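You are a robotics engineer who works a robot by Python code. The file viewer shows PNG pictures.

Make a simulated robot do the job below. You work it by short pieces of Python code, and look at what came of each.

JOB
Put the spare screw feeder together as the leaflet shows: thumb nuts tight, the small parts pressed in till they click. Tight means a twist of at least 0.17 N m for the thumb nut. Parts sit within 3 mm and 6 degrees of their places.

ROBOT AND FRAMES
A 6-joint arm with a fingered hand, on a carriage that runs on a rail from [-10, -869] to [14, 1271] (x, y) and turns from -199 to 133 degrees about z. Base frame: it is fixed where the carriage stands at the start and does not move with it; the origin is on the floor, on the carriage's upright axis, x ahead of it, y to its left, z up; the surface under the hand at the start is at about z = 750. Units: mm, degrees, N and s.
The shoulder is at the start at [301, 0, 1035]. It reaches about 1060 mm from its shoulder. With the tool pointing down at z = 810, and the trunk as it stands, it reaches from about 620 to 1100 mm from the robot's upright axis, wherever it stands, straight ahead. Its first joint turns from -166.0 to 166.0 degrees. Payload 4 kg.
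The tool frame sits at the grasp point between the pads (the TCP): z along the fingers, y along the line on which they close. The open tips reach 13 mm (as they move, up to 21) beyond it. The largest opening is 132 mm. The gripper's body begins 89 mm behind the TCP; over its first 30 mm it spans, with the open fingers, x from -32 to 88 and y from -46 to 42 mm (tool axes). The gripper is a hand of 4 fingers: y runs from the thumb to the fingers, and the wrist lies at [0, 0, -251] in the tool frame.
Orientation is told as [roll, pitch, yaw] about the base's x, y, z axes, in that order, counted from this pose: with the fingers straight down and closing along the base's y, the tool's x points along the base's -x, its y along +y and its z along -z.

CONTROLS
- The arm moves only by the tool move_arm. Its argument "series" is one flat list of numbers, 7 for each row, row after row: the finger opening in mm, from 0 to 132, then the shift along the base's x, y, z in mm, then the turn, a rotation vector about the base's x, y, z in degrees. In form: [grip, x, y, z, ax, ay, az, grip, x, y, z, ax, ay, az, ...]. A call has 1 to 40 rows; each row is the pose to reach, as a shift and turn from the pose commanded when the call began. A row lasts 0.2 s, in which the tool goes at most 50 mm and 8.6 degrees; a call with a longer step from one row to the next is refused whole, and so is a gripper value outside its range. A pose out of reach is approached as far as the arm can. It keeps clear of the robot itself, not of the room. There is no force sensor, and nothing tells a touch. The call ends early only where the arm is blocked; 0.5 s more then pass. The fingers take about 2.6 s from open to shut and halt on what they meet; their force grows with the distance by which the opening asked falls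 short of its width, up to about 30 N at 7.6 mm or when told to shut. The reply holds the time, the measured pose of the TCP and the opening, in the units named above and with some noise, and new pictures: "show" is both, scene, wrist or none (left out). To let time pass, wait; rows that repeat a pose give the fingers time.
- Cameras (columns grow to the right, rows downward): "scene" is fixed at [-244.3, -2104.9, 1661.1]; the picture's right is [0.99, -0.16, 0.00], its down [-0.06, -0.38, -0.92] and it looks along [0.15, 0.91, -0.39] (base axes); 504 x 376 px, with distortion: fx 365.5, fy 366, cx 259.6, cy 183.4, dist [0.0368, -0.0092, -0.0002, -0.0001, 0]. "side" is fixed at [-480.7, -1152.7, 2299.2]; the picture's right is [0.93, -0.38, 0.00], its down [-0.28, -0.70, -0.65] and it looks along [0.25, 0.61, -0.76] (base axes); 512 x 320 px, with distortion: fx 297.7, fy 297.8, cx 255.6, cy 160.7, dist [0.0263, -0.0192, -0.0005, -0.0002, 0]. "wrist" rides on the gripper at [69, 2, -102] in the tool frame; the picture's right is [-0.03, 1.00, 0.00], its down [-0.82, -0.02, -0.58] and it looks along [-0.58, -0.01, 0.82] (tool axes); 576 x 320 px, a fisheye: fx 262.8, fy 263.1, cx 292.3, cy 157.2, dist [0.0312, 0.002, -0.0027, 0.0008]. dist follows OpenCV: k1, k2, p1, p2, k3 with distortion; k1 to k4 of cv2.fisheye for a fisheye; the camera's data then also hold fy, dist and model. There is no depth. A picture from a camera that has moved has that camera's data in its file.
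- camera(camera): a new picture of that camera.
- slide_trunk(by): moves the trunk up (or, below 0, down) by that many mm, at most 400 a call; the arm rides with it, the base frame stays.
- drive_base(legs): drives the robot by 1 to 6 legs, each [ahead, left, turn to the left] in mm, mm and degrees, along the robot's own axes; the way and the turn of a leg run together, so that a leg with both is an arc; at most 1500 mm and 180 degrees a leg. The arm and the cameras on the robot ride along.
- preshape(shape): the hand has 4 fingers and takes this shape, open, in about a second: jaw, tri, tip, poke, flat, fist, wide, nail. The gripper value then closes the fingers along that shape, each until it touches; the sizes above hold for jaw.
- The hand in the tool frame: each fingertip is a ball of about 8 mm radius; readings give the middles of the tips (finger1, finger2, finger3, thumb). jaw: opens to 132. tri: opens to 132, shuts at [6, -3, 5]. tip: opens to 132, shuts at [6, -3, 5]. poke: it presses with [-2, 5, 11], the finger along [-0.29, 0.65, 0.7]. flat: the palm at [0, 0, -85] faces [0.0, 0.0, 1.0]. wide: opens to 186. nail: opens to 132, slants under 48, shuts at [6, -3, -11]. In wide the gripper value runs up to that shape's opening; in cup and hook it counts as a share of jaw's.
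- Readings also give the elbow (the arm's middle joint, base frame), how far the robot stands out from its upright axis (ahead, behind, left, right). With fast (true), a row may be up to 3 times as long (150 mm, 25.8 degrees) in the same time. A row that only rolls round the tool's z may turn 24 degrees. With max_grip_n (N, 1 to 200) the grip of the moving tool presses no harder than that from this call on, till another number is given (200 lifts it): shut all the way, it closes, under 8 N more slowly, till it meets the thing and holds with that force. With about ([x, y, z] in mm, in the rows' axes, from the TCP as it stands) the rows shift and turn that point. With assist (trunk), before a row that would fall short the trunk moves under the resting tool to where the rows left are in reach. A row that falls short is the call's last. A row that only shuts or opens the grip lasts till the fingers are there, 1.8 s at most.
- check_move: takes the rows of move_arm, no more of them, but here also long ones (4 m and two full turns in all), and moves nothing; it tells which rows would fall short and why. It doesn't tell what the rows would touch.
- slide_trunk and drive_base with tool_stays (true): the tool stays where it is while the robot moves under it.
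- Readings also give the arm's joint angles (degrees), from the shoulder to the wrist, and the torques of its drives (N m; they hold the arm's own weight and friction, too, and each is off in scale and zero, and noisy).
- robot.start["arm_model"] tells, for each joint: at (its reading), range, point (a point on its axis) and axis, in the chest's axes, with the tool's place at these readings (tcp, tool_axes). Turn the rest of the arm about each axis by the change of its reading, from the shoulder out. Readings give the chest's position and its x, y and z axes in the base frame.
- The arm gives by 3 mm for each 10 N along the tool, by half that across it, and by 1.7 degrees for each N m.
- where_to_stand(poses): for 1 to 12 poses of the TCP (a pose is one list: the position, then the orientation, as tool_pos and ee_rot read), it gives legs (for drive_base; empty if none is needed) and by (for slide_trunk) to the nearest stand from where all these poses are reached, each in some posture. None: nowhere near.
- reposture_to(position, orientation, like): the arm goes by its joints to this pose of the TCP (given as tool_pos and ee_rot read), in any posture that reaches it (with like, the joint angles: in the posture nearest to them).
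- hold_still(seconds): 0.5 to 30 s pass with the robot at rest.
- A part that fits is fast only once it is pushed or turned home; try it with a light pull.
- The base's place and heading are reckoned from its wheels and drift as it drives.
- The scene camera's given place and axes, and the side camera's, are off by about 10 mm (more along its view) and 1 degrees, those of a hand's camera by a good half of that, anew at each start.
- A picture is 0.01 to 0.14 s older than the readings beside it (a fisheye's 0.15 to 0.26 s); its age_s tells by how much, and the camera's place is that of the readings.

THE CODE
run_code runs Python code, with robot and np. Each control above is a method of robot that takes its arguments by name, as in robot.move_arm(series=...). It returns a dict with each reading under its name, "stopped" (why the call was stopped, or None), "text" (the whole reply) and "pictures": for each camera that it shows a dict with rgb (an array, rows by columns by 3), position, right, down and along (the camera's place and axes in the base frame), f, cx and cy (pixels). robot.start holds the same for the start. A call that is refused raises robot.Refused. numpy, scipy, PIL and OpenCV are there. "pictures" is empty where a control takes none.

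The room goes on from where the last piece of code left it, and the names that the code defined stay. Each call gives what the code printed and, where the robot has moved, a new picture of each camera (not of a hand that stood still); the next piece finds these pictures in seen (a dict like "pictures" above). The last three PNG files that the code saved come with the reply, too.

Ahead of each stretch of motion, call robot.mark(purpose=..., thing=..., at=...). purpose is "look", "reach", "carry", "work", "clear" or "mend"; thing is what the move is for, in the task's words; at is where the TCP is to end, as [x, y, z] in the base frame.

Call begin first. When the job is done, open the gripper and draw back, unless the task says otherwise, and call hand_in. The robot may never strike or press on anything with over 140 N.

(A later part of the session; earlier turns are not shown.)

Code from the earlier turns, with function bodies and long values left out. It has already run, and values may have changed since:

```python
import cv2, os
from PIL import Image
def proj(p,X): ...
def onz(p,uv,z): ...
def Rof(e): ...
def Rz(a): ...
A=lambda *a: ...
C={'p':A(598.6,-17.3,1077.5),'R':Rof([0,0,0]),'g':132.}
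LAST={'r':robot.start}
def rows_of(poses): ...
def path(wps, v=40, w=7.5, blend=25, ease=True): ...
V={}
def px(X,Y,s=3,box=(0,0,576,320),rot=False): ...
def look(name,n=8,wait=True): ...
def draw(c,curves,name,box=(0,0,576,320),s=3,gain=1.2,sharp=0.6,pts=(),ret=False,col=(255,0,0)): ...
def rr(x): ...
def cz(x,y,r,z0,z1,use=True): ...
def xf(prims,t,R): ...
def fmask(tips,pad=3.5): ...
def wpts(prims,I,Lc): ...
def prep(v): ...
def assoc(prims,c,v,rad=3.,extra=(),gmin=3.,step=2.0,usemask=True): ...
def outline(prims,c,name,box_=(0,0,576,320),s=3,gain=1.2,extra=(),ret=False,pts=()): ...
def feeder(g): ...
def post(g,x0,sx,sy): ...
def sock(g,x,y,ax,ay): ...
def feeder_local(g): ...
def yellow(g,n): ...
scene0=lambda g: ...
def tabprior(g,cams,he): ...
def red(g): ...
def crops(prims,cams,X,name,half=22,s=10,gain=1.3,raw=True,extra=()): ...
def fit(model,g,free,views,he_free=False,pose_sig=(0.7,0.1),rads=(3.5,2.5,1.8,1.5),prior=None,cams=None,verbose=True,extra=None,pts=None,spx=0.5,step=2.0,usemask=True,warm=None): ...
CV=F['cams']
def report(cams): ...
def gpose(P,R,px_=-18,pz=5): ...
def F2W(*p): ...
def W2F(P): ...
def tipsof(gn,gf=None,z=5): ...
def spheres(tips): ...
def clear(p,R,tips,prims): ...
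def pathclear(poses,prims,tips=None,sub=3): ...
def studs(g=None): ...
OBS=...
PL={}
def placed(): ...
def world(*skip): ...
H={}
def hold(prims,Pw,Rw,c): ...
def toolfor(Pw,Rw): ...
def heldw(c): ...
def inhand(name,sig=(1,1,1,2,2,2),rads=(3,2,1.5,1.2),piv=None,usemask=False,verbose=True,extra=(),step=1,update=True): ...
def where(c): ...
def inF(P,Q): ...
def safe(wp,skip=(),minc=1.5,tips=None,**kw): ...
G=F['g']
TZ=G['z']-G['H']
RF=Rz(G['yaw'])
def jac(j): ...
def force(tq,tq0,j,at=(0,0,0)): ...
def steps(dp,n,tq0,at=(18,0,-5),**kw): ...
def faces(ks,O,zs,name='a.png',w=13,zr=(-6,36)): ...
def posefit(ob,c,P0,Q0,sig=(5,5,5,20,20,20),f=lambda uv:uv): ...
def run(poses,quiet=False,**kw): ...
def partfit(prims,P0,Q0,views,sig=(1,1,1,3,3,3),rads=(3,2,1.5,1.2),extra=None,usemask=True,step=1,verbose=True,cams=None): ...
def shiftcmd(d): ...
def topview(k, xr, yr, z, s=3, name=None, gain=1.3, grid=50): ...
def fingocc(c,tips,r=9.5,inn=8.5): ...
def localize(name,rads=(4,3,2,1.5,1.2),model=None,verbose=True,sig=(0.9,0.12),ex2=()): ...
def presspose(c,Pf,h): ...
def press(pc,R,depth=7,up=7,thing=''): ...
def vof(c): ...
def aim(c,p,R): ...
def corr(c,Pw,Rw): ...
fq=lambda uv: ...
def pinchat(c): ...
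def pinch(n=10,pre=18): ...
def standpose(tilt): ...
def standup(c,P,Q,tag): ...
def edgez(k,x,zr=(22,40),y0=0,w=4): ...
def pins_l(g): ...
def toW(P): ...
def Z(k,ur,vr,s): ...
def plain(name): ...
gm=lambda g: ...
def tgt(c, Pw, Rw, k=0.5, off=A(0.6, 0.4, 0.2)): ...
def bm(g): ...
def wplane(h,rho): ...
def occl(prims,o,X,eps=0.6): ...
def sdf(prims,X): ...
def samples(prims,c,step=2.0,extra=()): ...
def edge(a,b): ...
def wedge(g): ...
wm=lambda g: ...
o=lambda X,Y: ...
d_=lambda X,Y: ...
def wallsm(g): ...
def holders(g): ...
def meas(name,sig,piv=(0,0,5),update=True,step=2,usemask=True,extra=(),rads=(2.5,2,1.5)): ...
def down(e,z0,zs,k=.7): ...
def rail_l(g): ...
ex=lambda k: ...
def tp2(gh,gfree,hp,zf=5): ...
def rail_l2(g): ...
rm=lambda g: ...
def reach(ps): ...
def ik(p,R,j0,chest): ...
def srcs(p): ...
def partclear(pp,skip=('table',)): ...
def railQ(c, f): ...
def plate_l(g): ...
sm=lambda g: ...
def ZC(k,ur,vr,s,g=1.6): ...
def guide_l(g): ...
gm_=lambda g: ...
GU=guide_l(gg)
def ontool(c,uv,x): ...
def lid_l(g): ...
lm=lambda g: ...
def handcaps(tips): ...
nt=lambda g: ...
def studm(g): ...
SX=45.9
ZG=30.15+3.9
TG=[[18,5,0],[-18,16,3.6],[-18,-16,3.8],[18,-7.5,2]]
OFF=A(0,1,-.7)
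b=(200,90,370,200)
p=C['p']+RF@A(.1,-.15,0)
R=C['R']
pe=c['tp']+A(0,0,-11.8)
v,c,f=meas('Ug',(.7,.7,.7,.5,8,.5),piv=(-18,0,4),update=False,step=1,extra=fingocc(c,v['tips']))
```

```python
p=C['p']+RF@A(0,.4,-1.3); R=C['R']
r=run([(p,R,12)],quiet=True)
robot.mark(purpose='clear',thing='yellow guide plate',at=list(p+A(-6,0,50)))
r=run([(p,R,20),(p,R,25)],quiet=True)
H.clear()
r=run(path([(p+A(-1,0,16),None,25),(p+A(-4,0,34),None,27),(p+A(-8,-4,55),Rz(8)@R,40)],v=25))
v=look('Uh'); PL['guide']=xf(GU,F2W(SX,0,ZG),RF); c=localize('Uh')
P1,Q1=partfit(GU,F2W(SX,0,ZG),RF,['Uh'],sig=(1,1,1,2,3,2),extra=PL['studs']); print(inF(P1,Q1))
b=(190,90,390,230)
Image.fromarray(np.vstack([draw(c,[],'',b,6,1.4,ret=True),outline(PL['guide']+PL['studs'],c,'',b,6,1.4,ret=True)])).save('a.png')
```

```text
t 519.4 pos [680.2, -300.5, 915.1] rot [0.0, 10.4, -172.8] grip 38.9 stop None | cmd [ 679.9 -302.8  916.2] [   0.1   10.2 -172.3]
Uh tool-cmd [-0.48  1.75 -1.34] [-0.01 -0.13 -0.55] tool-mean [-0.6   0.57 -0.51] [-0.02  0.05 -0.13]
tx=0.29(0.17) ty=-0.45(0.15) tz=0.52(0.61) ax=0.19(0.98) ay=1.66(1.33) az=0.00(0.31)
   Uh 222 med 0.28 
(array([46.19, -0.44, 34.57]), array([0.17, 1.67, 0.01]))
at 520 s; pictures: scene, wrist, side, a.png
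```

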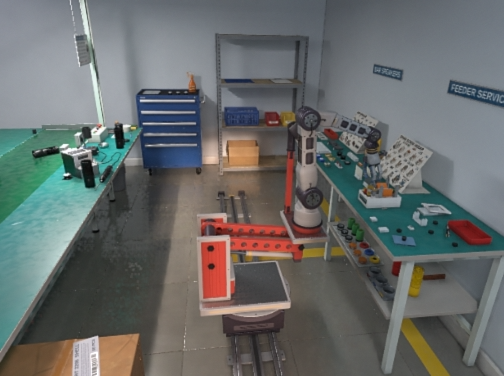

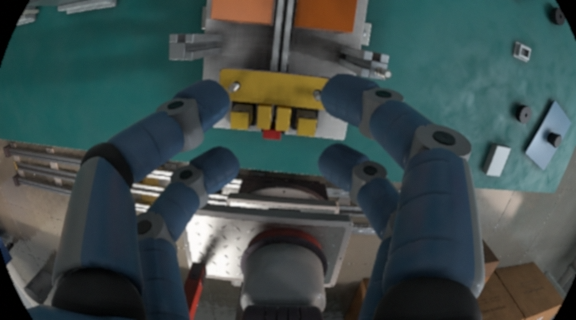

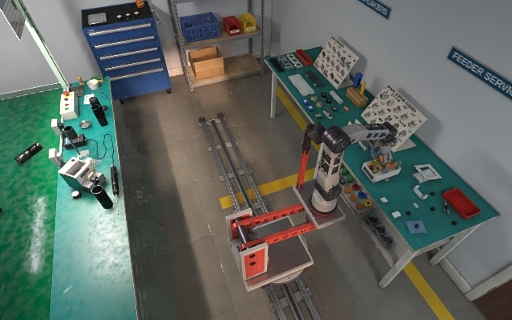

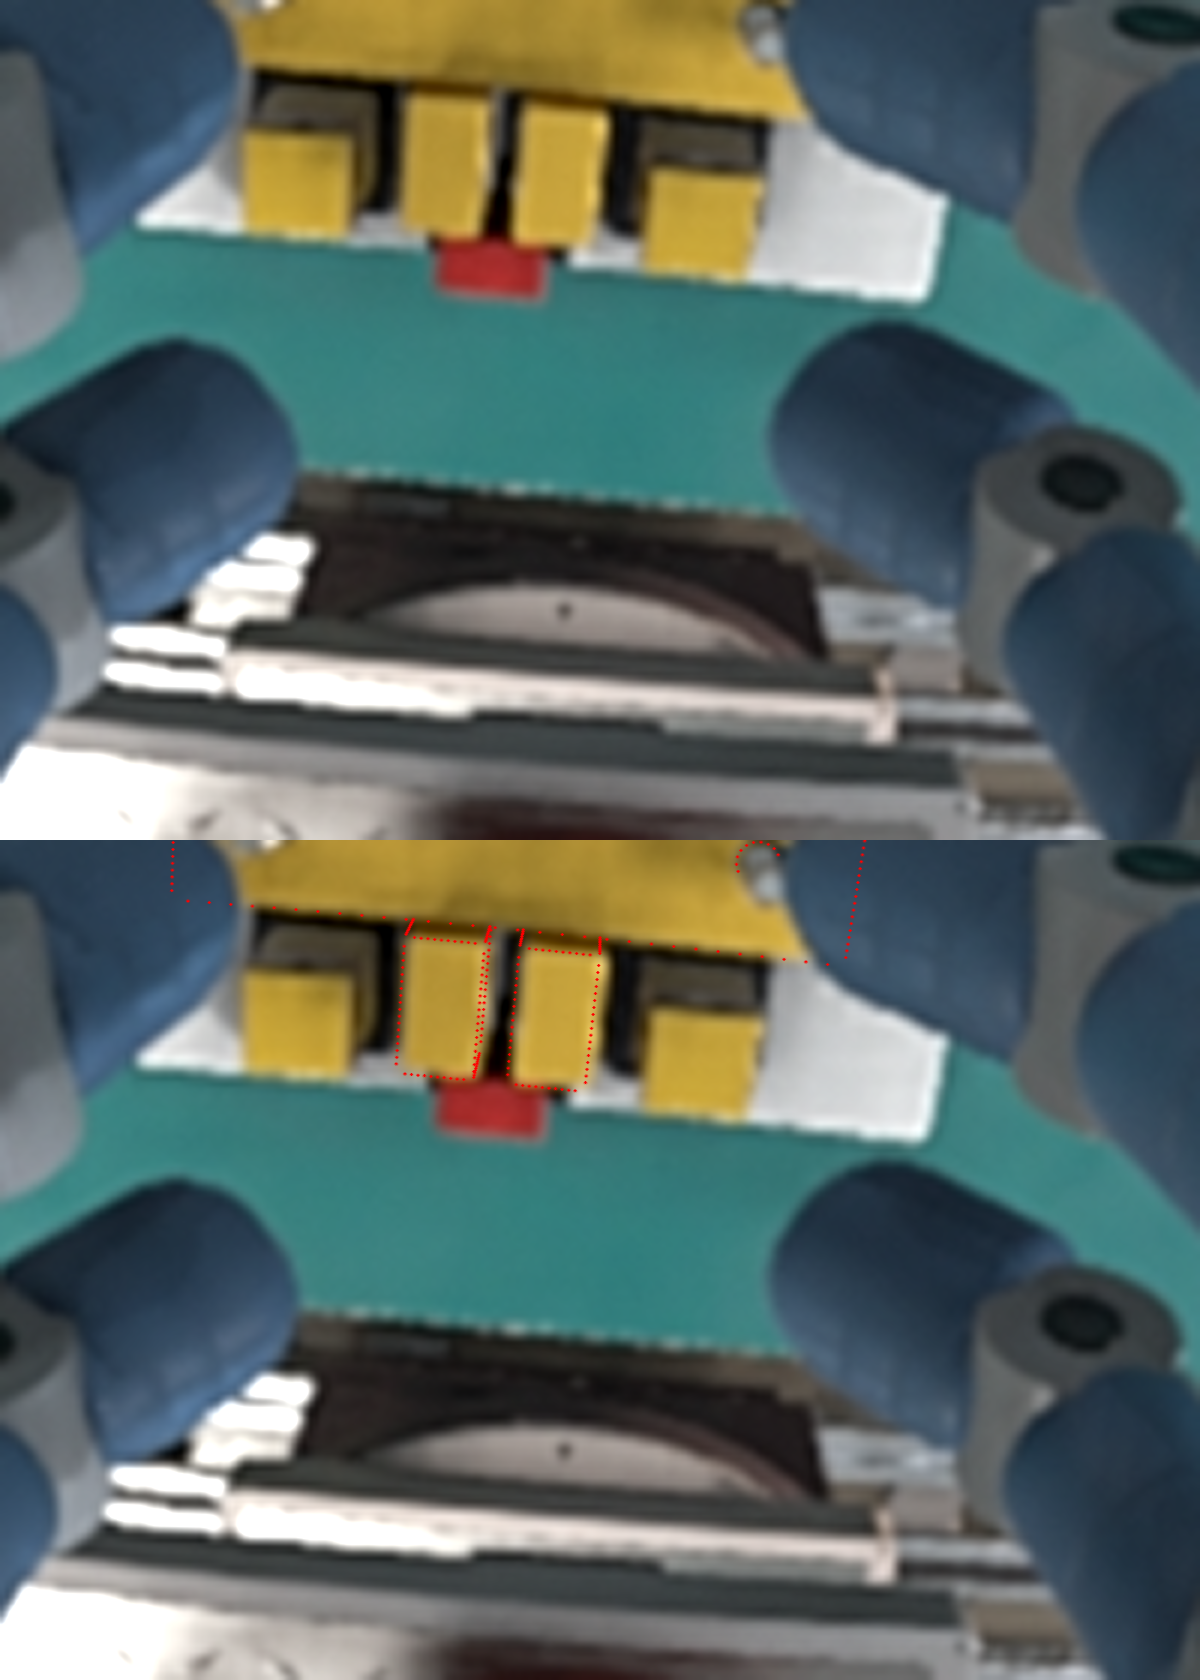

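```python
print(list(V)); print([k for k in V if k.startswith('L')])
im=Z('L3',(-10,420),(-10,300),4); print(im.shape); Image.fromarray(im).save('a.png')
print([(k,OBS[k][0][1],OBS[k][0][2]) for k in('n0','n1','n2','n3')])
```

```text
['w0', 'L1', 'L2', 'L3', 'L4', 'L5', 'L5b', 'A1', 'A2', 'A3', 'F_tip132', 'Y1a', 'Y1b', 'Y1c', 'Y1d', 'Y1e', 'Y1f', 'Y1g', 'Y1h', 'Y1i', 'Y1j', 'Y1k', 'Y1l', 'Y1m', 'Y1n', 'Y1o', 'Y1p', 'Y1q', 'Y1r', 'Y1s', 'Y1t', 'Y1u', 'Y1v', 'Y1w', 'Y1x', 'Y1y', 'Y1z', 'Z1', 'Z2', 'Z3', 'Z4', 'Z5', 'Z6', 'Z7', 'Z8', 'Z9', 'Y2a', 'Y2b', 'Y2c', 'Y2d', 'Y2e', 'Y2f', 'Y2g0', 'Y2g1', 'Y2g2', 'Y2h', 'Z10', 'Z11', 'Z12', 'Z130', 'Z131', 'Z132', 'Z14', 'Z15', 'Z16', 'Ra', 'Rb', 'Rc', 'Rd', 'Re', 'Rf', 'Rg', 'Rh', 'Ri', 'Rj', 'Rk', 'Rl', 'Rm', 'Ya', 'Yb', 'Yc', 'Yd', 'Ye', 'Yf', 'Yg', 'Yh', 'Yi', 'Yj', 'Yk', 'Yl', 'Ym', 'Yn', 'Yo', 'Yp', 'Yq', 'Yr', 'Ys', 'Yt', 'Yu', 'Rn', 'Ro', 'Rp', 'Rq', 'Rr', 'Rs', 'Rt', 'Ru', 'Rv', 'Ga', 'Gb', 'Gc', 'Gd', 'Ge', 'Gf', 'Gg', 'Gh', 'Wa', 'Wb', 'Wc', 'Wd', 'We', 'Wf', 'Wg', 'Wh', 'Wi', 'Wj', 'Wk', 'Wl', 'Wm', 'Wn', 'Xa', 'Xb', 'Xc', 'Xd', 'Xe', 'Xf', 'Xg', 'Sa', 'Sb', 'Sc', 'Sd', 'Se', 'Sf', 'Sg', 'Sh', 'Si', 'Ua', 'Ub', 'Uc', 'Ud', 'Ue', 'Uf', 'Ug', 'Uh']
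['L1', 'L2', 'L3', 'L4', 'L5', 'L5b']
(1240, 1720, 3)
[('n0', array([ 693. , -628. ,  756.6]), array([12. , 12. ,  6.5])), ('n1', array([ 845. , -660. ,  756.6]), array([12. , 12. ,  6.5])), ('n2', array([ 924. , -570. ,  756.6]), array([12. , 12. ,  6.5])), ('n3', array([ 888. , -778. ,  756.6]), array([12. , 12. ,  6.5]))]
at 520 s; pictures: a.png
```

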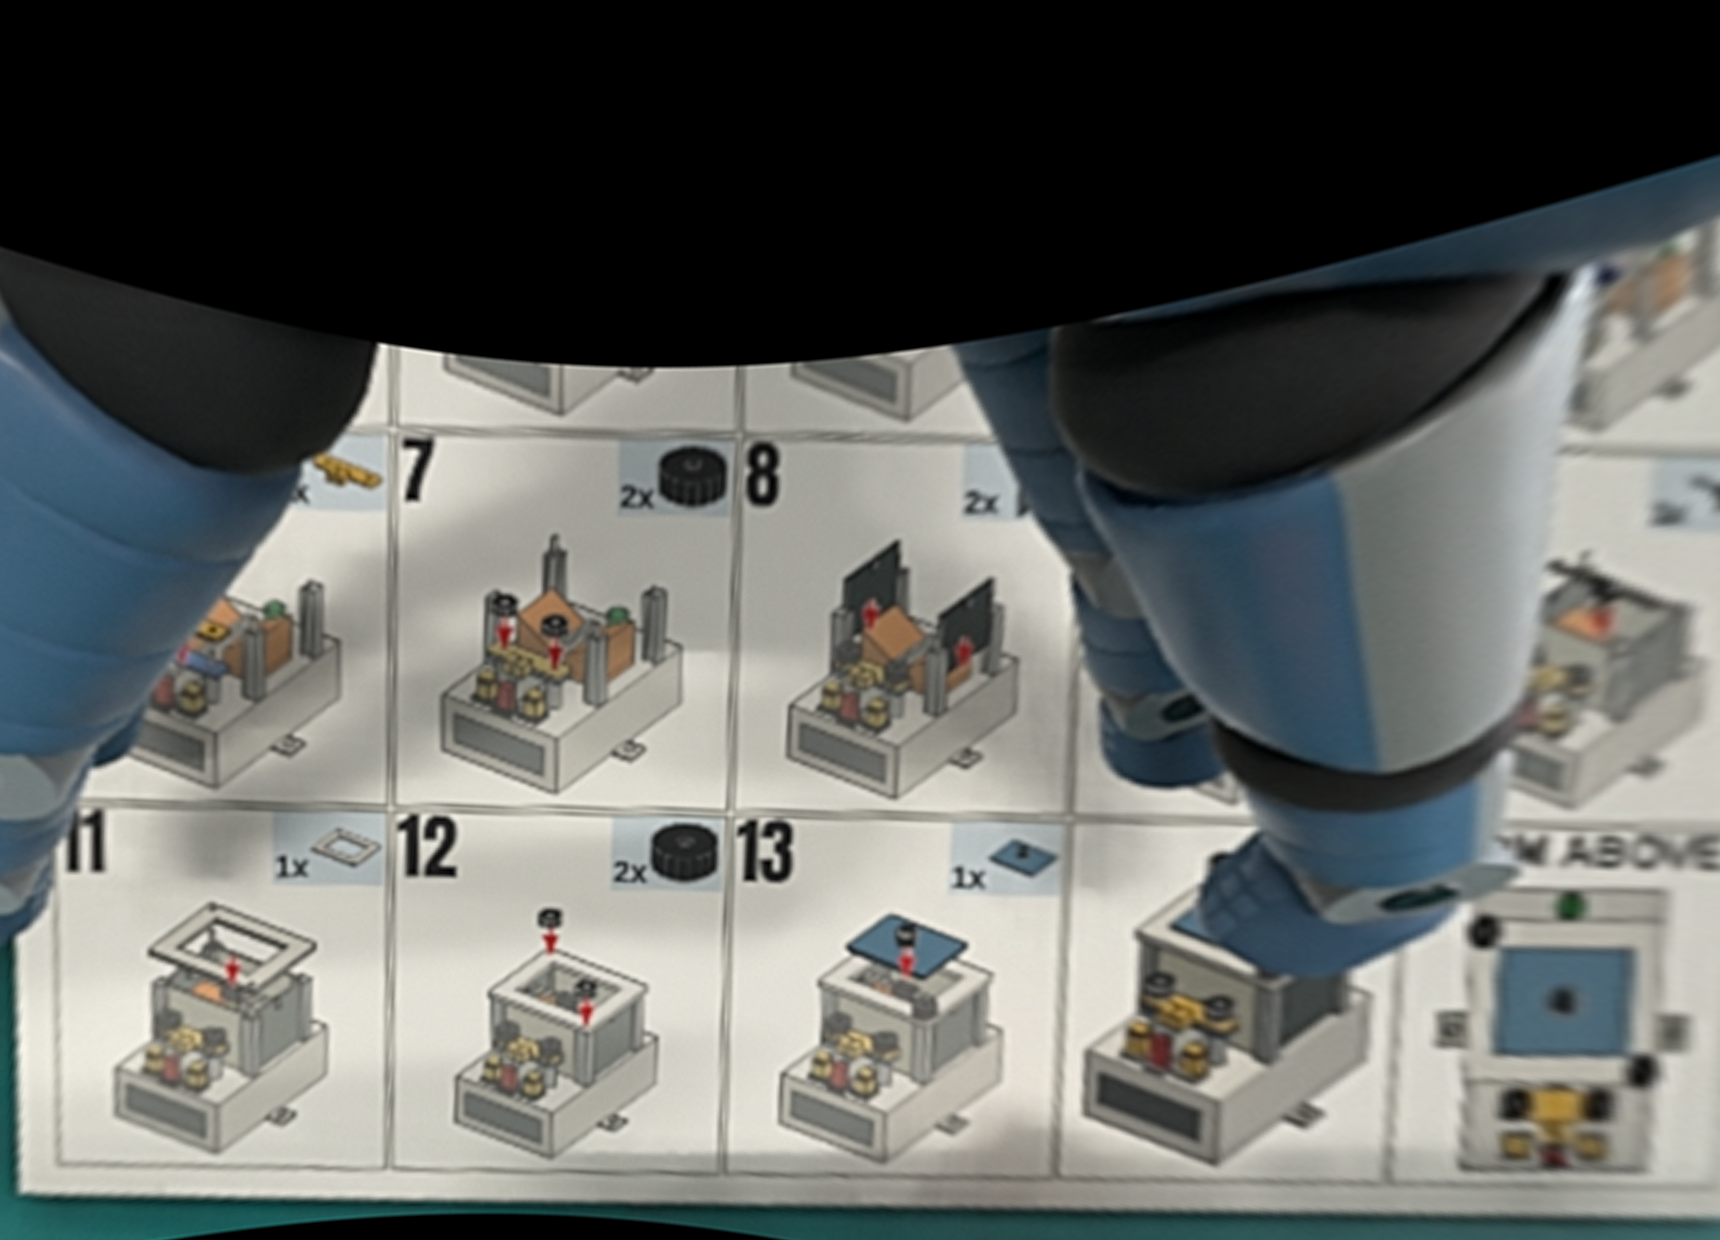

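```python
def bestviews(X,n=8,keys=None,rmax=260):
    out=[]
    for k in (keys or CV):
        c=CV[k]; d=A(X)-c['position']; 
        if d@c['along']<=0: continue
        uv=proj(c,A(X))
        if not(15<uv[0]<561 and 15<uv[1]<305) or np.hypot(uv[0]-292,uv[1]-157)>rmax: continue
        out.append((round(float(np.linalg.norm(d))),k))
    return sorted(out)[:n]
rows=[]
for n_ in('n0','n1','n2','n3'):
    X=OBS[n_][0][1]; bv=bestviews(X,10); print(n_,bv); row=[]
    for d,k in bv:
        cc=CV[k]; u,w=np.round(proj(cc,X)).astype(int); u=int(np.clip(u,24,552)); w=int(np.clip(w,24,296))
        im=draw(cc,[],'',(u-24,w-24,u+24,w+24),4,1.8,ret=True); cv2.putText(im,k,(3,14),0,.5,(255,255,0),1); row.append(im)
    rows.append(np.hstack(row))
Image.fromarray(np.vstack(rows)).save('a.png')
```

```text
n0 [(186, 'Rm'), (187, 'Ro'), (187, 'Rp'), (188, 'Rc'), (190, 'Rb'), (193, 'Rn'), (207, 'Ra'), (247, 'Xb'), (247, 'Xc'), (277, 'Xa')]
n1 [(141, 'Gb'), (141, 'Gc'), (169, 'Ga'), (287, 'Rc'), (288, 'Rb'), (293, 'Ro'), (293, 'Rp'), (297, 'Rn'), (299, 'Rm'), (300, 'Ra')]
n2 [(220, 'Ub'), (220, 'Uc'), (234, 'Ua'), (339, 'Rm'), (406, 'Y2a'), (421, 'Gd'), (434, 'Wm'), (437, 'Wl'), (447, 'Wk'), (450, 'Sh')]
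n3 [(173, 'Gb'), (173, 'Gc'), (174, 'Sb'), (181, 'Sc'), (181, 'Sd'), (191, 'Se'), (195, 'Ga'), (214, 'Sa'), (392, 'Ro'), (392, 'Rp')]
at 520 s; pictures: a.png
```

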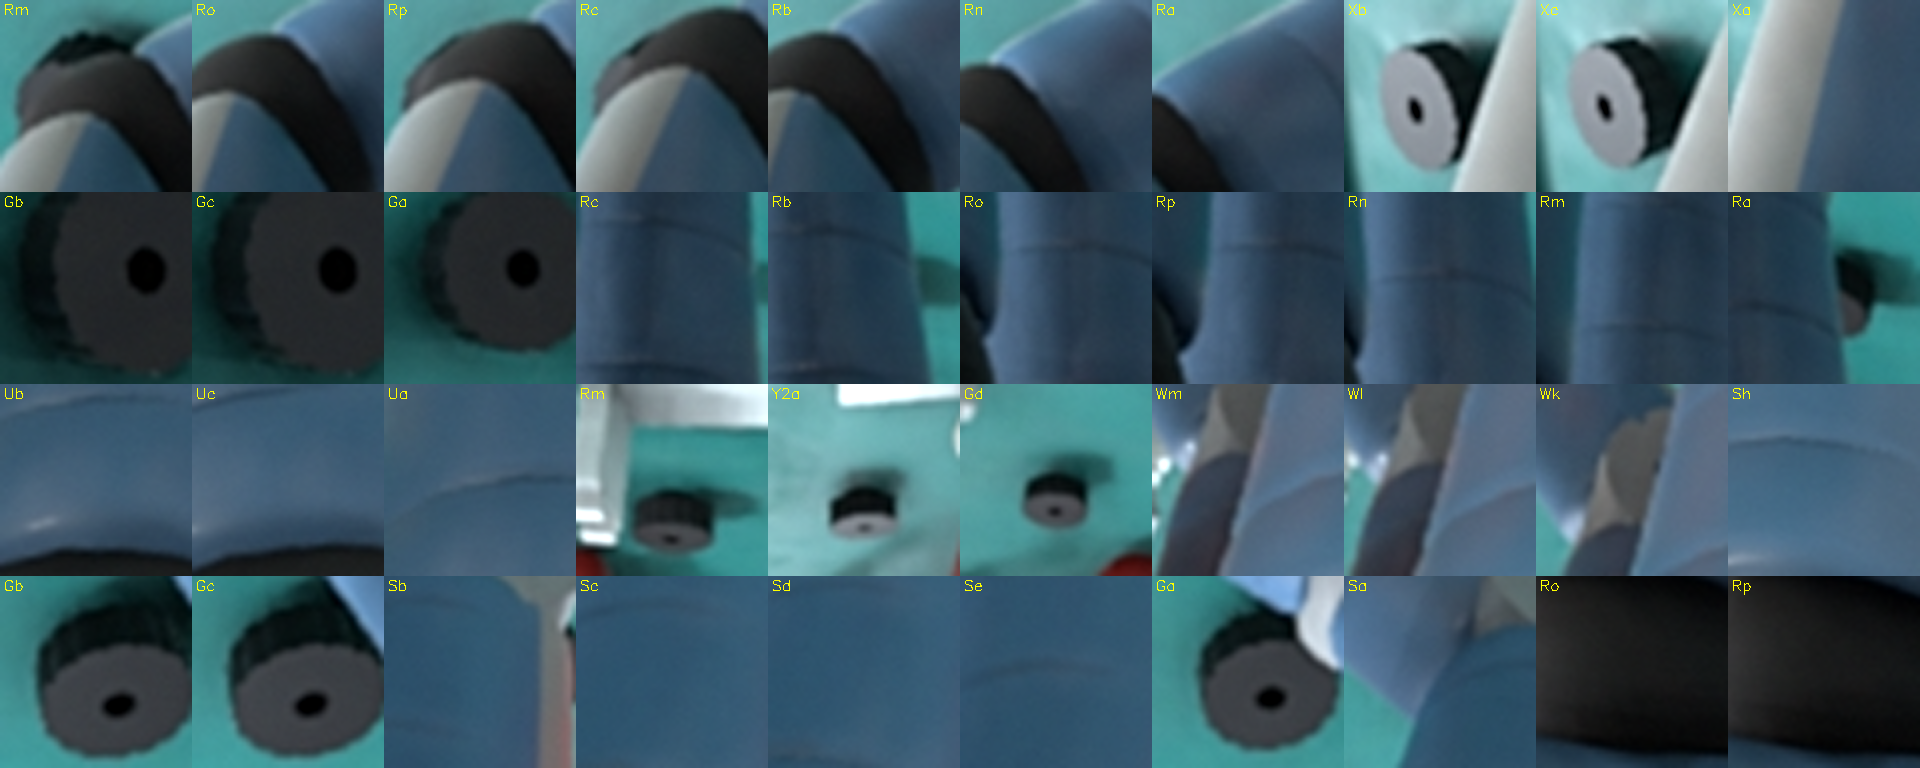

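```python
def nutm(r=12.5,h=12,rh=2.6): return [cz(0,0,r,0,h),('c',A(0,0,h+.1),A(rh,rh,.11),np.eye(3),'top')]
NP={}
def fitnut(x,y,views,free=('x','y','r','h','rh'),g0=None,rads=(5,3,2,1.5)):
    g=dict(x=x,y=y,r=12.5,h=12,rh=2.6,z=TZ); g.update(g0 or {})
    f=fit(lambda g:xf(nutm(g['r'],g['h'],g['rh']),A(g['x'],g['y'],g['z']),np.eye(3)),g,list(free),views,cams=CV,rads=rads,step=1,prior=dict(r=1,h=1.5,rh=.5,z=1))
    return f['g']
X=onz(CV['Gb'],px(146,270-192,4,(int(round(proj(CV['Gb'],OBS['n1'][0][1])[0]))-24,int(round(proj(CV['Gb'],OBS['n1'][0][1])[1]))-24,0,0)),TZ+12); print(X)
g1=fitnut(X[0],X[1],['Ga','Gb','Gc'])
X=onz(CV['Gb'],px(119,705-576,4,(int(round(proj(CV['Gb'],OBS['n3'][0][1])[0]))-24,int(round(proj(CV['Gb'],OBS['n3'][0][1])[1]))-24,0,0)),TZ+12); print(X)
g3=fitnut(X[0],X[1],['Ga','Gb','Gc'])
g0=fitnut(693,-628,['Xb','Xc','Ud','Ue','Uf','Ug','Uh'])
g2=fitnut(924,-570,['Rm','Y2a','Gd'],free=('x','y'))
nm=lambda g:xf(nutm(g['r'],g['h'],g['rh']),A(g['x'],g['y'],g['z']),np.eye(3))
crops(nm(g1),[CV[k] for k in('Ga','Gb')],(g1['x'],g1['y'],TZ+6),'a.png',half=36,s=8,gain=2.5)
crops(nm(g0),[CV[k] for k in('Xb','Ud','Uh')],(g0['x'],g0['y'],TZ+6),'b.png',half=24,s=10,gain=1.6)
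```

```text
[ 845.82 -655.1   762.1 ]
x=846.40(0.24) y=-654.50(0.24) r=12.74(0.12) h=10.50(0.60) rh=2.73(0.09)
   Ga 86 med 0.15 
   Gb 56 med 0.17 
   Gc 57 med 0.18 
[ 891.54 -777.85  762.1 ]
x=892.75(0.25) y=-778.65(0.20) r=12.69(0.15) h=10.24(0.32) rh=2.47(0.15)
   Ga 59 med 0.75 
   Gb 63 med 0.19 
   Gc 43 med 0.16 
x=693.24(0.12) y=-632.31(0.57) r=12.52(0.12) h=10.78(0.42) rh=2.37(0.17)
   Xb 47 med 0.24 
   Xc 53 med 0.46 
   Ud 63 med 0.31 
   Ue 64 med 0.31 
   Uf 62 med 0.34 
   Ug 62 med 0.3 
   Uh 64 med 0.39 
x=923.97(0.29) y=-573.34(0.30)
   Rm 62 med 0.67 
   Y2a 58 med 0.37 
   Gd 65 med 0.46
at 520 s; pictures: a.png, b.png
```

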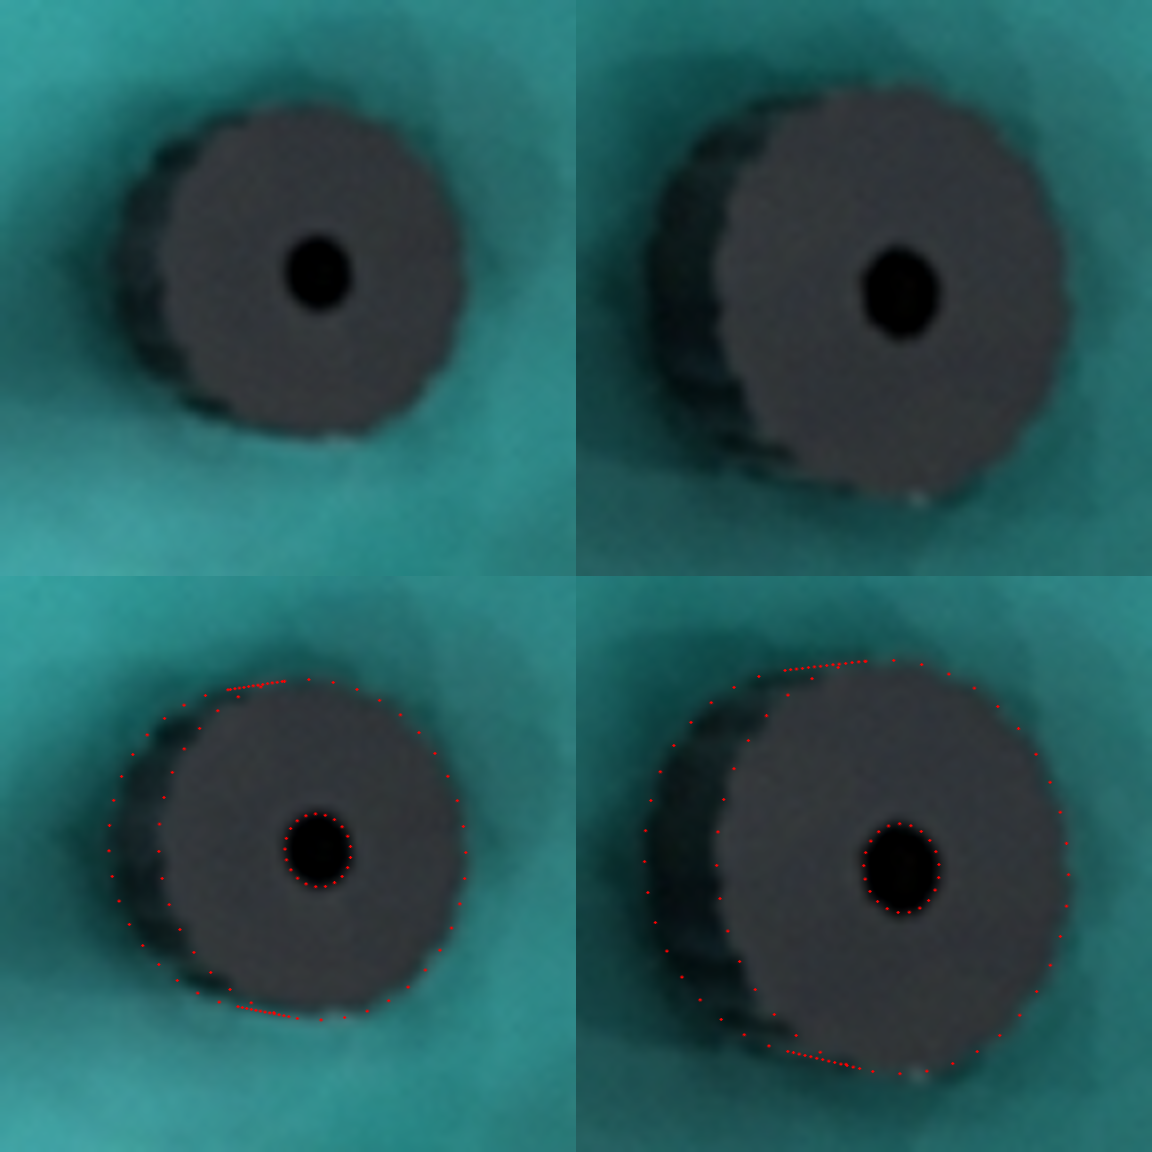

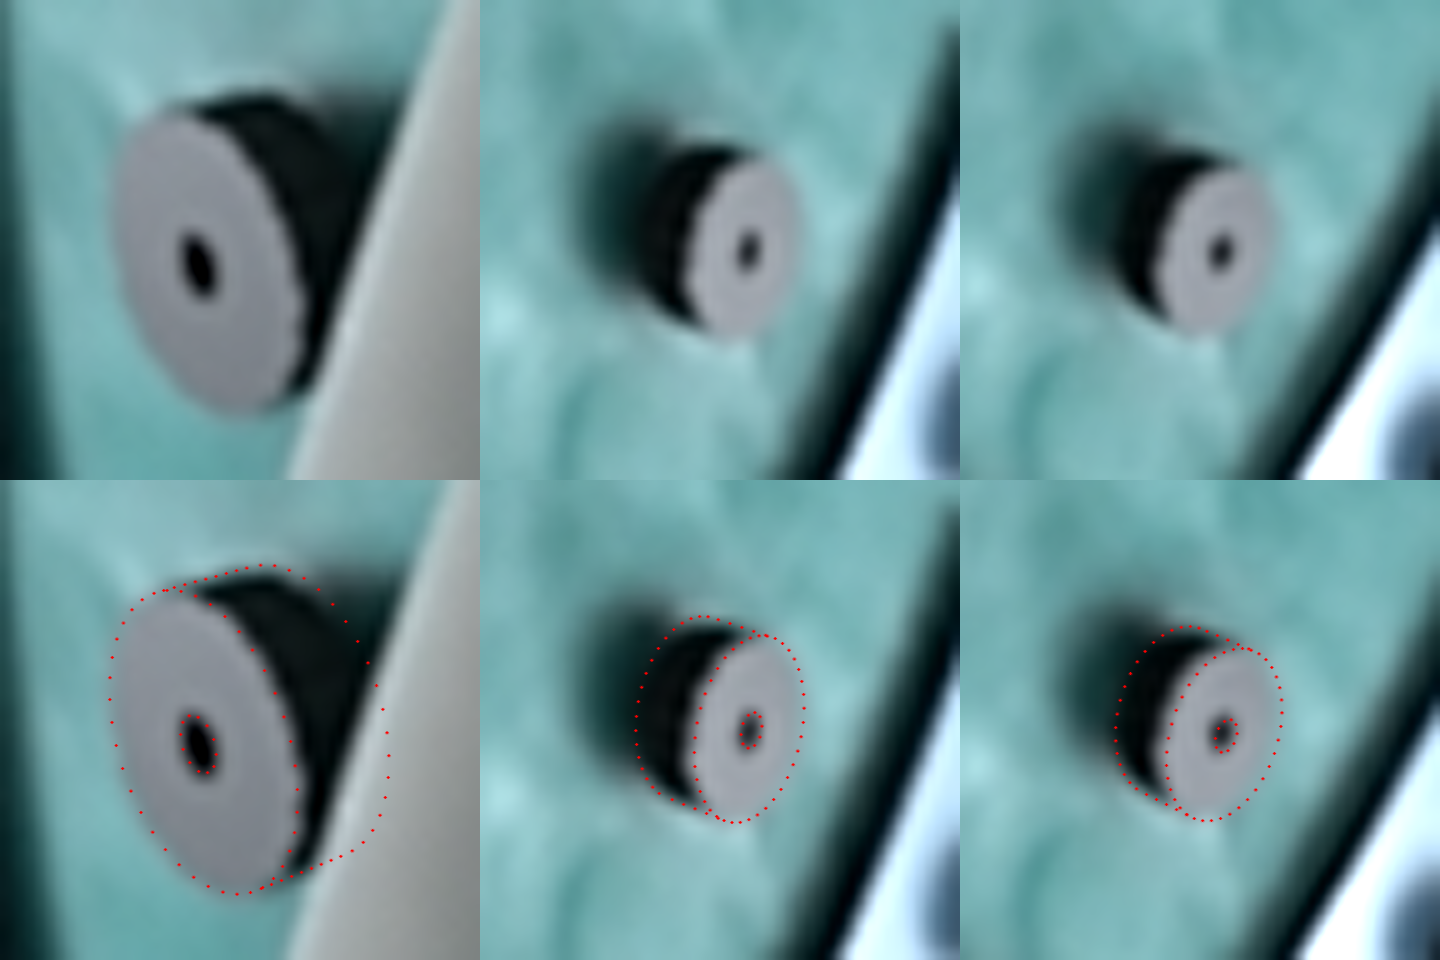

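```python
NR,NH=12.6,10.5; NUT=nutm(NR,NH,2.6)
NP={'n0':A(693.2,-632.3),'n1':A(846.4,-654.5),'n2':A(924,-573.3),'n3':A(892.7,-778.6)}
for k,xy in NP.items(): OBS[k]=[cz(xy[0],xy[1],NR,TZ,TZ+NH)]
print([ (j['at'],j['range']) for j in robot.start['arm_model']['joints']] if 'joints' in robot.start['arm_model'] else robot.start['arm_model'])
print(LAST['r']['joint angles'])
Wd=world('table')
def nutpose(S,yaw,pitch,hp): R=Rof([0,pitch,yaw]); return gpose(S,R,hp,4.3),R
for sy,hp,yaws in((1,18,range(-200,-60,10)),(-1,-18,range(-110,30,10))):
    print('stud',sy,'yaws',list(yaws))
    for pit in(0,8,12,16,22,28):
        for nm_,tips in(('held',tp2(19.5,-6,hp,2)),('open',tipsof(30))):
            print(pit,nm_,[round(clear(*nutpose(F2W(SX,sy*28.07,46.3),y_,-pit*np.sign(hp),hp),tips,Wd)[0],1).item() for y_ in yaws])
```

```text
{'at': [3.31, -13.2, 0.0, 129.03, 0.0, 64.17, -93.31], 'range': [[-164.0, 164.0], [-84.0, 118.0], [0.0, 0.0], [2.0, 147.0], [-164.0, 164.0], [-115.0, 115.0], [-172.0, 172.0]], 'point': [[0.0, 0.0, -162.5], [0.0, 0.0, 0.0], [-29.0, 1.7, 123.8], [-57.7, 3.3, 421.9], [67.8, -3.9, 405.6], [297.6, -17.2, 294.2], [297.6, -17.2, 224.2]], 'axis': [[0.0, 0.0, -1.0], [0.0578, 0.9983, 0.0], [0.0, 0.0, 0.0], [0.0578, 0.9983, 0.0], [0.8986, -0.052, -0.4357], [0.0578, 0.9983, 0.0], [0.0, 0.0, -1.0]], 'slides': [False, False, False, False, False, False, False], 'tcp': [297.6, -17.2, 42.8], 'tool_axes': [[-1.0, 0.0, 0.0], [0.0, 1.0, 0.0], [0.0, 0.0, -1.0]]}
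[-4.1, -11.1, 0.0, 122.0, 0.5, 58.7, 86.8]
stud 1 yaws [-200, -190, -180, -170, -160, -150, -140, -130, -120, -110, -100, -90, -80, -70]
0 held [-3.4, -0.1, 0.4, 0.1, -2.3, -4.4, -4.3, -4.5, -4.5, -4.5, -4.5, -2.3, 0.2, -3.1]
0 open [-4.6, -0.9, 0.3, -4.3, -7.5, -7.5, -6.0, -2.6, 0.4, -1.8, -6.8, -7.5, -7.2, -4.3]
8 held [-5.1, 0.0, 0.5, 0.5, 0.5, 0.5, 0.5, 0.5, 0.5, 0.5, 0.5, 2.2, 0.0, -6.2]
8 open [-4.9, -0.7, 0.5, -1.5, -2.5, -2.5, -2.2, 0.4, 2.9, 0.2, -2.4, -2.5, -2.5, -6.1]
12 held [-6.7, -0.6, 0.5, 0.5, 0.5, 0.5, 0.5, 0.8, 1.5, 2.2, 2.6, 2.8, -1.7, -7.7]
12 open [-6.2, -0.7, 0.5, 0.5, 0.0, 0.0, 0.1, 2.1, 4.0, 2.0, 0.1, 0.0, -0.9, -7.4]
16 held [-8.2, -2.5, 0.5, 0.5, 0.5, 0.5, 0.5, 0.8, 1.5, 2.2, 2.6, 2.8, -3.6, -9.2]
16 open [-7.4, -1.1, 0.5, 0.5, 0.5, 0.5, 1.3, 2.7, 4.3, 3.9, 2.5, 2.5, -2.4, -8.2]
22 held [-10.4, -5.3, 0.5, 0.5, 0.5, 0.5, 0.5, 0.9, 1.5, 2.2, 2.6, 0.2, -6.4, -11.2]
22 open [-8.5, -3.1, 0.5, 0.5, 0.5, 0.5, 1.3, 2.7, 4.3, 5.5, 6.1, 2.1, -4.3, -9.3]
28 held [-12.3, -7.8, -1.0, 0.5, 0.5, 0.5, 0.5, 0.9, 1.5, 2.2, 2.6, -2.3, -8.6, -10.4]
28 open [-9.2, -4.6, 0.5, 0.5, 0.5, 0.5, 1.3, 2.7, 4.3, 5.5, 6.2, 0.1, -5.5, -9.9]
stud -1 yaws [-110, -100, -90, -80, -70, -60, -50, -40, -30, -20, -10, 0, 10, 20]
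0 held [-2.1, -0.1, -2.8, -4.5, -4.5, -4.5, -4.5, -4.5, -4.1, -2.0, 0.4, 0.4, -0.7, -3.8]
0 open [-5.2, -7.5, -7.5, -6.0, -1.1, 0.4, -3.3, -6.4, -7.5, -7.5, -3.5, 0.4, -1.5, -5.1]
8 held [-5.2, 1.1, 1.9, 0.5, 0.5, 0.5, 0.5, 0.5, 0.5, 0.5, 0.5, 0.5, -0.5, -6.1]
8 open [-5.0, -2.5, -2.5, -2.2, 0.8, 2.4, 0.1, -2.3, -2.5, -2.5, -0.9, 0.5, -1.4, -6.0]
12 held [-6.8, -0.7, 2.8, 2.6, 2.1, 1.4, 0.8, 0.5, 0.5, 0.5, 0.5, 0.5, -1.6, -7.7]
12 open [-6.3, 0.0, 0.0, 0.2, 2.4, 3.4, 2.0, 0.1, 0.0, 0.0, 0.5, 0.5, -1.3, -7.3]
16 held [-8.3, -2.6, 2.8, 2.6, 2.1, 1.4, 0.8, 0.5, 0.5, 0.5, 0.5, 0.5, -3.5, -9.2]
16 open [-7.5, -1.3, 2.5, 2.6, 4.3, 4.0, 2.5, 1.1, 0.5, 0.5, 0.5, 0.5, -2.3, -8.2]
22 held [-10.5, -5.4, 1.3, 2.6, 2.1, 1.4, 0.8, 0.5, 0.5, 0.5, 0.5, 0.3, -6.3, -11.2]
22 open [-8.6, -3.2, 3.2, 6.2, 5.4, 4.0, 2.5, 1.1, 0.5, 0.5, 0.5, 0.5, -4.2, -9.3]
28 held [-11.3, -7.9, -1.1, 2.6, 2.1, 1.4, 0.8, 0.5, 0.5, 0.5, 0.5, -2.2, -8.6, -12.3]
28 open [-9.3, -4.7, 1.2, 6.3, 5.4, 4.0, 2.5, 1.1, 0.5, 0.5, 0.5, 0.2, -5.4, -9.8]
at 520 s; pictures: none, as the robot has not moved
```

```python
PIT=15
S0=A(*NP['n0'],TZ+8.3)
for y_ in range(-180,-80,10):
    print(y_,[np.round(clear(*nutpose(S0,y_,-PIT,18),tipsof(g_),world('table','n0'))[0],1) for g_ in(36,20)], clear(*nutpose(S0,y_,-PIT,18),tipsof(36),[p for p in OBS['table']])[0].round(1))
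pg,Rg=nutpose(S0,-140,-PIT,18)
wp=[(C['p']+A(-3,-30,22),None,None),(A(690,-480,900),Rof([0,-6,-150]),36),(pg+A(0,8,70),Rg,36),(pg+A(0,0,24)-OFF,Rg,36)]
ps=path(wp,v=42); print(pathclear(ps,world())); print(robot.check_move(series=rows_of(ps))['text'])
```

```text
-180 [np.float64(2.7), np.float64(4.6)] -0.2
-170 [np.float64(0.8), np.float64(2.1)] -0.2
-160 [np.float64(-1.8), np.float64(1.0)] -0.2
-150 [np.float64(-1.9), np.float64(2.2)] -0.2
-140 [np.float64(0.0), np.float64(2.1)] -0.2
-130 [np.float64(0.5), np.float64(2.2)] -0.2
-120 [np.float64(2.0), np.float64(3.1)] -0.2
-110 [np.float64(1.4), np.float64(5.0)] -0.2
-100 [np.float64(-0.6), np.float64(3.4)] -0.2
-90 [np.float64(0.7), np.float64(2.3)] -0.2
(np.float64(17.2), 'row', 11, 'of', 12, 'prim', array([ 693., -632.,  755.]), 'hand', array([ 18., -26.,   5.]))
every row is in reach
fingertips at the last pose, as now bent (base frame): [[711.0, -653.0, 782.0], [684.0, -676.0, 790.0], [649.0, -633.0, 790.0], [676.0, -610.0, 782.0]]
at 520 s; pictures: scene, wrist, side
```

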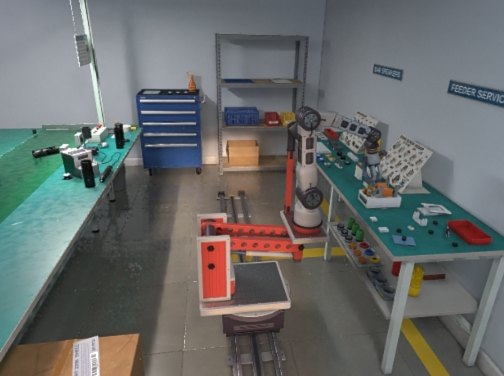

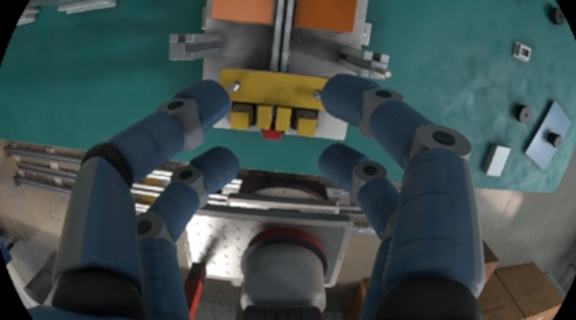

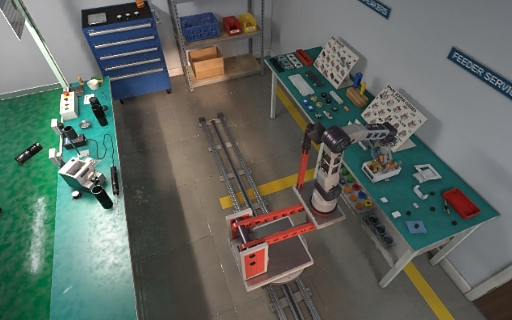

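```python
for n_ in('n1','n2'):
    S0=A(*NP[n_],TZ+8.3)
    print(n_,[(y_,float(np.round(clear(*nutpose(S0,y_,-PIT,18),tipsof(36),world('table',n_))[0],1))) for y_ in range(-180,-80,10)])
S0=A(*NP['n0'],TZ+8.3)
print('n0 far',[(y_,float(np.round(clear(*nutpose(S0,y_,PIT,-18),tipsof(36),world('table','n0'))[0],1))) for y_ in range(-130,10,10)])
S0=A(*NP['n1'],TZ+8.3); pg,Rg=nutpose(S0,-130,-PIT,18)
wp=[(C['p']+A(8,-25,25),None,None),(A(770,-500,905),Rof([0,-5,-148]),36),(pg+A(-6,12,70),Rg,36),(pg+A(0,0,24)-OFF,Rg,36)]
ps=path(wp,v=42); print(pathclear(ps,world())); print(robot.check_move(series=rows_of(ps))['text'])
```

```text
n1 [(-180, 15.9), (-170, 14.7), (-160, 14.8), (-150, 16.6), (-140, 14.8), (-130, 14.3), (-120, 15.1), (-110, 13.0), (-100, 10.0), (-90, 8.6)]
n2 [(-180, 9.3), (-170, 7.8), (-160, 2.5), (-150, -1.6), (-140, -4.9), (-130, -5.1), (-120, -5.5), (-110, -3.5), (-100, -6.6), (-90, -9.8)]
n0 far [(-130, 5.6), (-120, 2.1), (-110, -0.2), (-100, 0.5), (-90, 5.6), (-80, 3.5), (-70, 0.9), (-60, -1.2), (-50, -2.4), (-40, 1.1), (-30, 0.9), (-20, 0.8), (-10, 1.3), (0, 2.7)]
(np.float64(17.3), 'row', 12, 'of', 13, 'prim', array([ 846., -654.,  755.]), 'hand', array([ 18., -26.,   5.]))
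every row is in reach
fingertips at the last pose, as now bent (base frame): [[868.0, -672.0, 782.0], [846.0, -699.0, 790.0], [803.0, -663.0, 790.0], [825.0, -636.0, 782.0]]
at 520 s; pictures: scene, wrist, side
```

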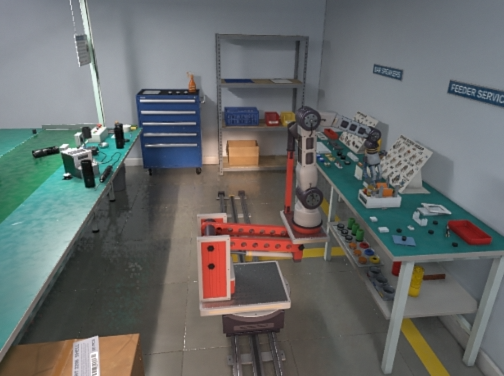

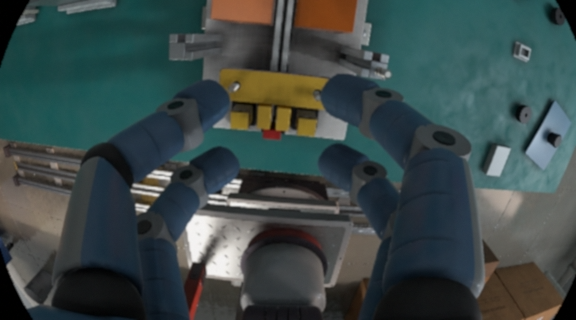

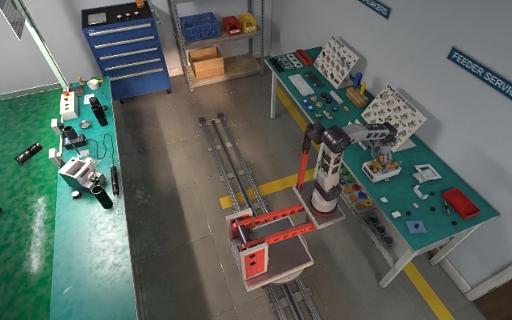

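```python
robot.mark(purpose='reach',thing='thumb nut',at=list(pg))
r=safe(wp,v=42)
v,c=plain('Na'); TQ=v['tq']
g1=fitnut(*NP['n1'],['Na'],free=('x','y','z','h'),g0=dict(r=NR,h=NH,rh=2.65))
outline(nm(g1),c,'a.png',s=3,gain=1.5)
```

```text
clear (np.float64(17.3), 'row', 12, 'of', 13, 'prim', array([ 846., -654.,  755.]), 'hand', array([ 18., -26.,   5.]))
t 523.0 pos [835.8, -667.6, 791.0] rot [0.4, -14.9, -130.2] grip 36.3 stop None | cmd [ 835.9 -668.   791.9] [   0.  -15. -130.]
x=846.32(0.55) y=-654.02(0.67) z=750.11(0.95) h=10.69(1.14)
   Na 27 med 0.39
at 523 s; pictures: scene, wrist, side, a.png
```

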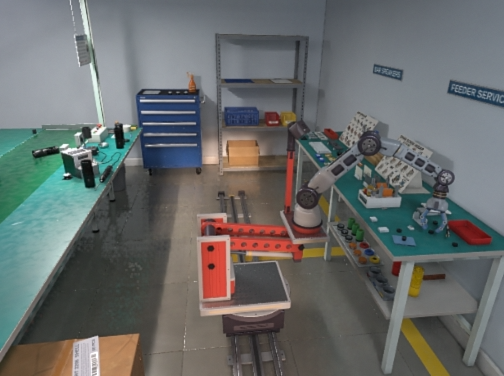

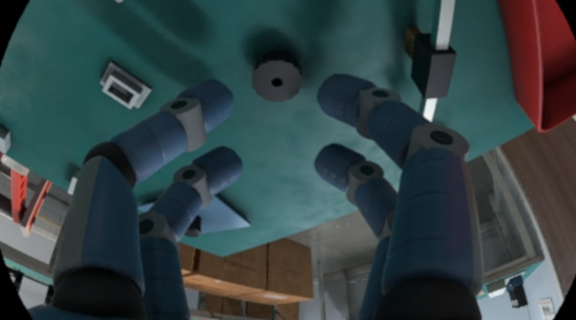

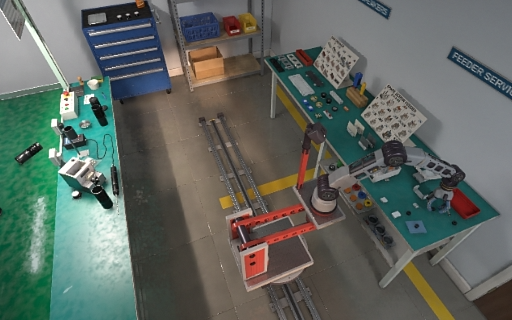

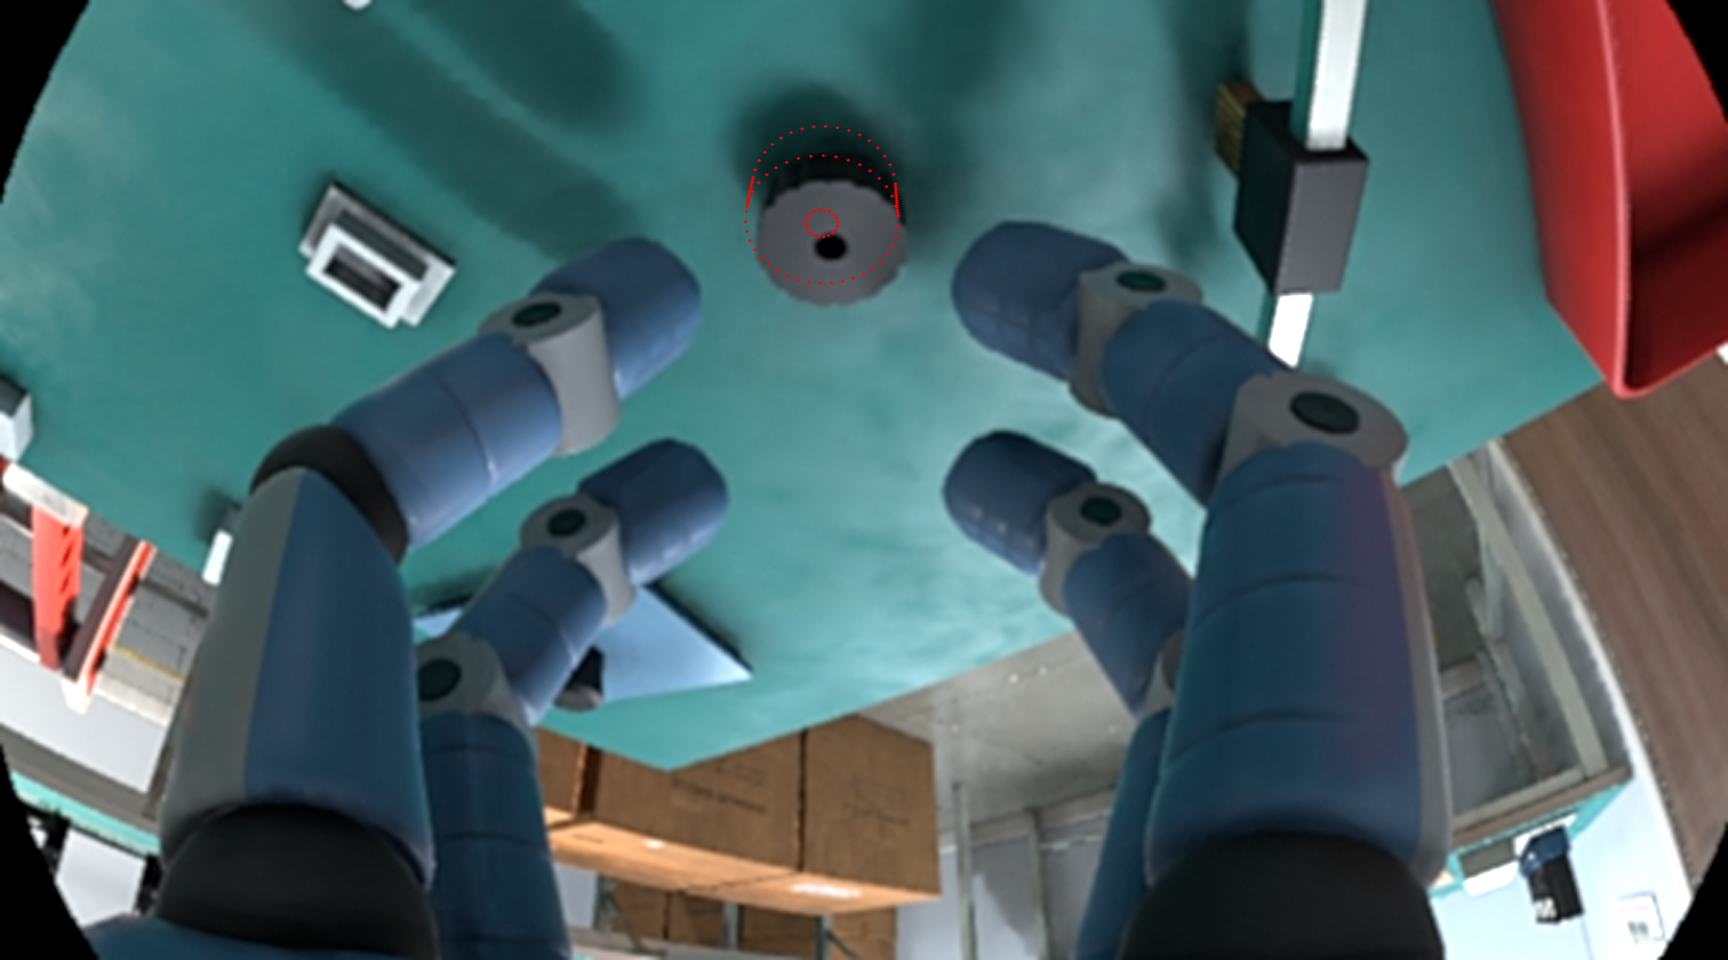

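```python
def holeuv(c,X,rad=14):
    g=cv2.GaussianBlur(np.asarray(c['rgb'],np.float32).mean(2),(0,0),1.0); ring=cv2.morphologyEx(g,cv2.MORPH_CLOSE,cv2.getStructuringElement(cv2.MORPH_ELLIPSE,(19,19)))-g
    s=cv2.GaussianBlur(ring,(0,0),2.5); u,w=proj(c,A(X)); yy,xx=np.mgrid[:320,:576]; s[np.hypot(xx-u,yy-w)>rad]=0
    j,i=np.unravel_index(s.argmax(),s.shape); m=(np.hypot(xx-i,yy-j)<8)*np.clip(ring-.4*ring[j,i],0,None)
    return A((m*xx).sum()/m.sum(),(m*yy).sum()/m.sum())
X=onz(c,holeuv(c,A(*NP['n1'],TZ+NH)),TZ+NH); print(X)
g1=fitnut(X[0],X[1],['Na'],free=('x','y','z','h'),g0=dict(r=NR,h=NH,rh=2.65),rads=(2.5,2,1.5))
crops(nm(g1),[c],(g1['x'],g1['y'],TZ+6),'a.png',half=36,s=10,gain=2.2)
```

```text
[ 844.01 -658.76  760.6 ]
x=844.68(0.33) y=-657.99(0.32) z=750.74(0.81) h=11.13(0.72)
   Na 89 med 0.29
at 523 s; pictures: a.png
```

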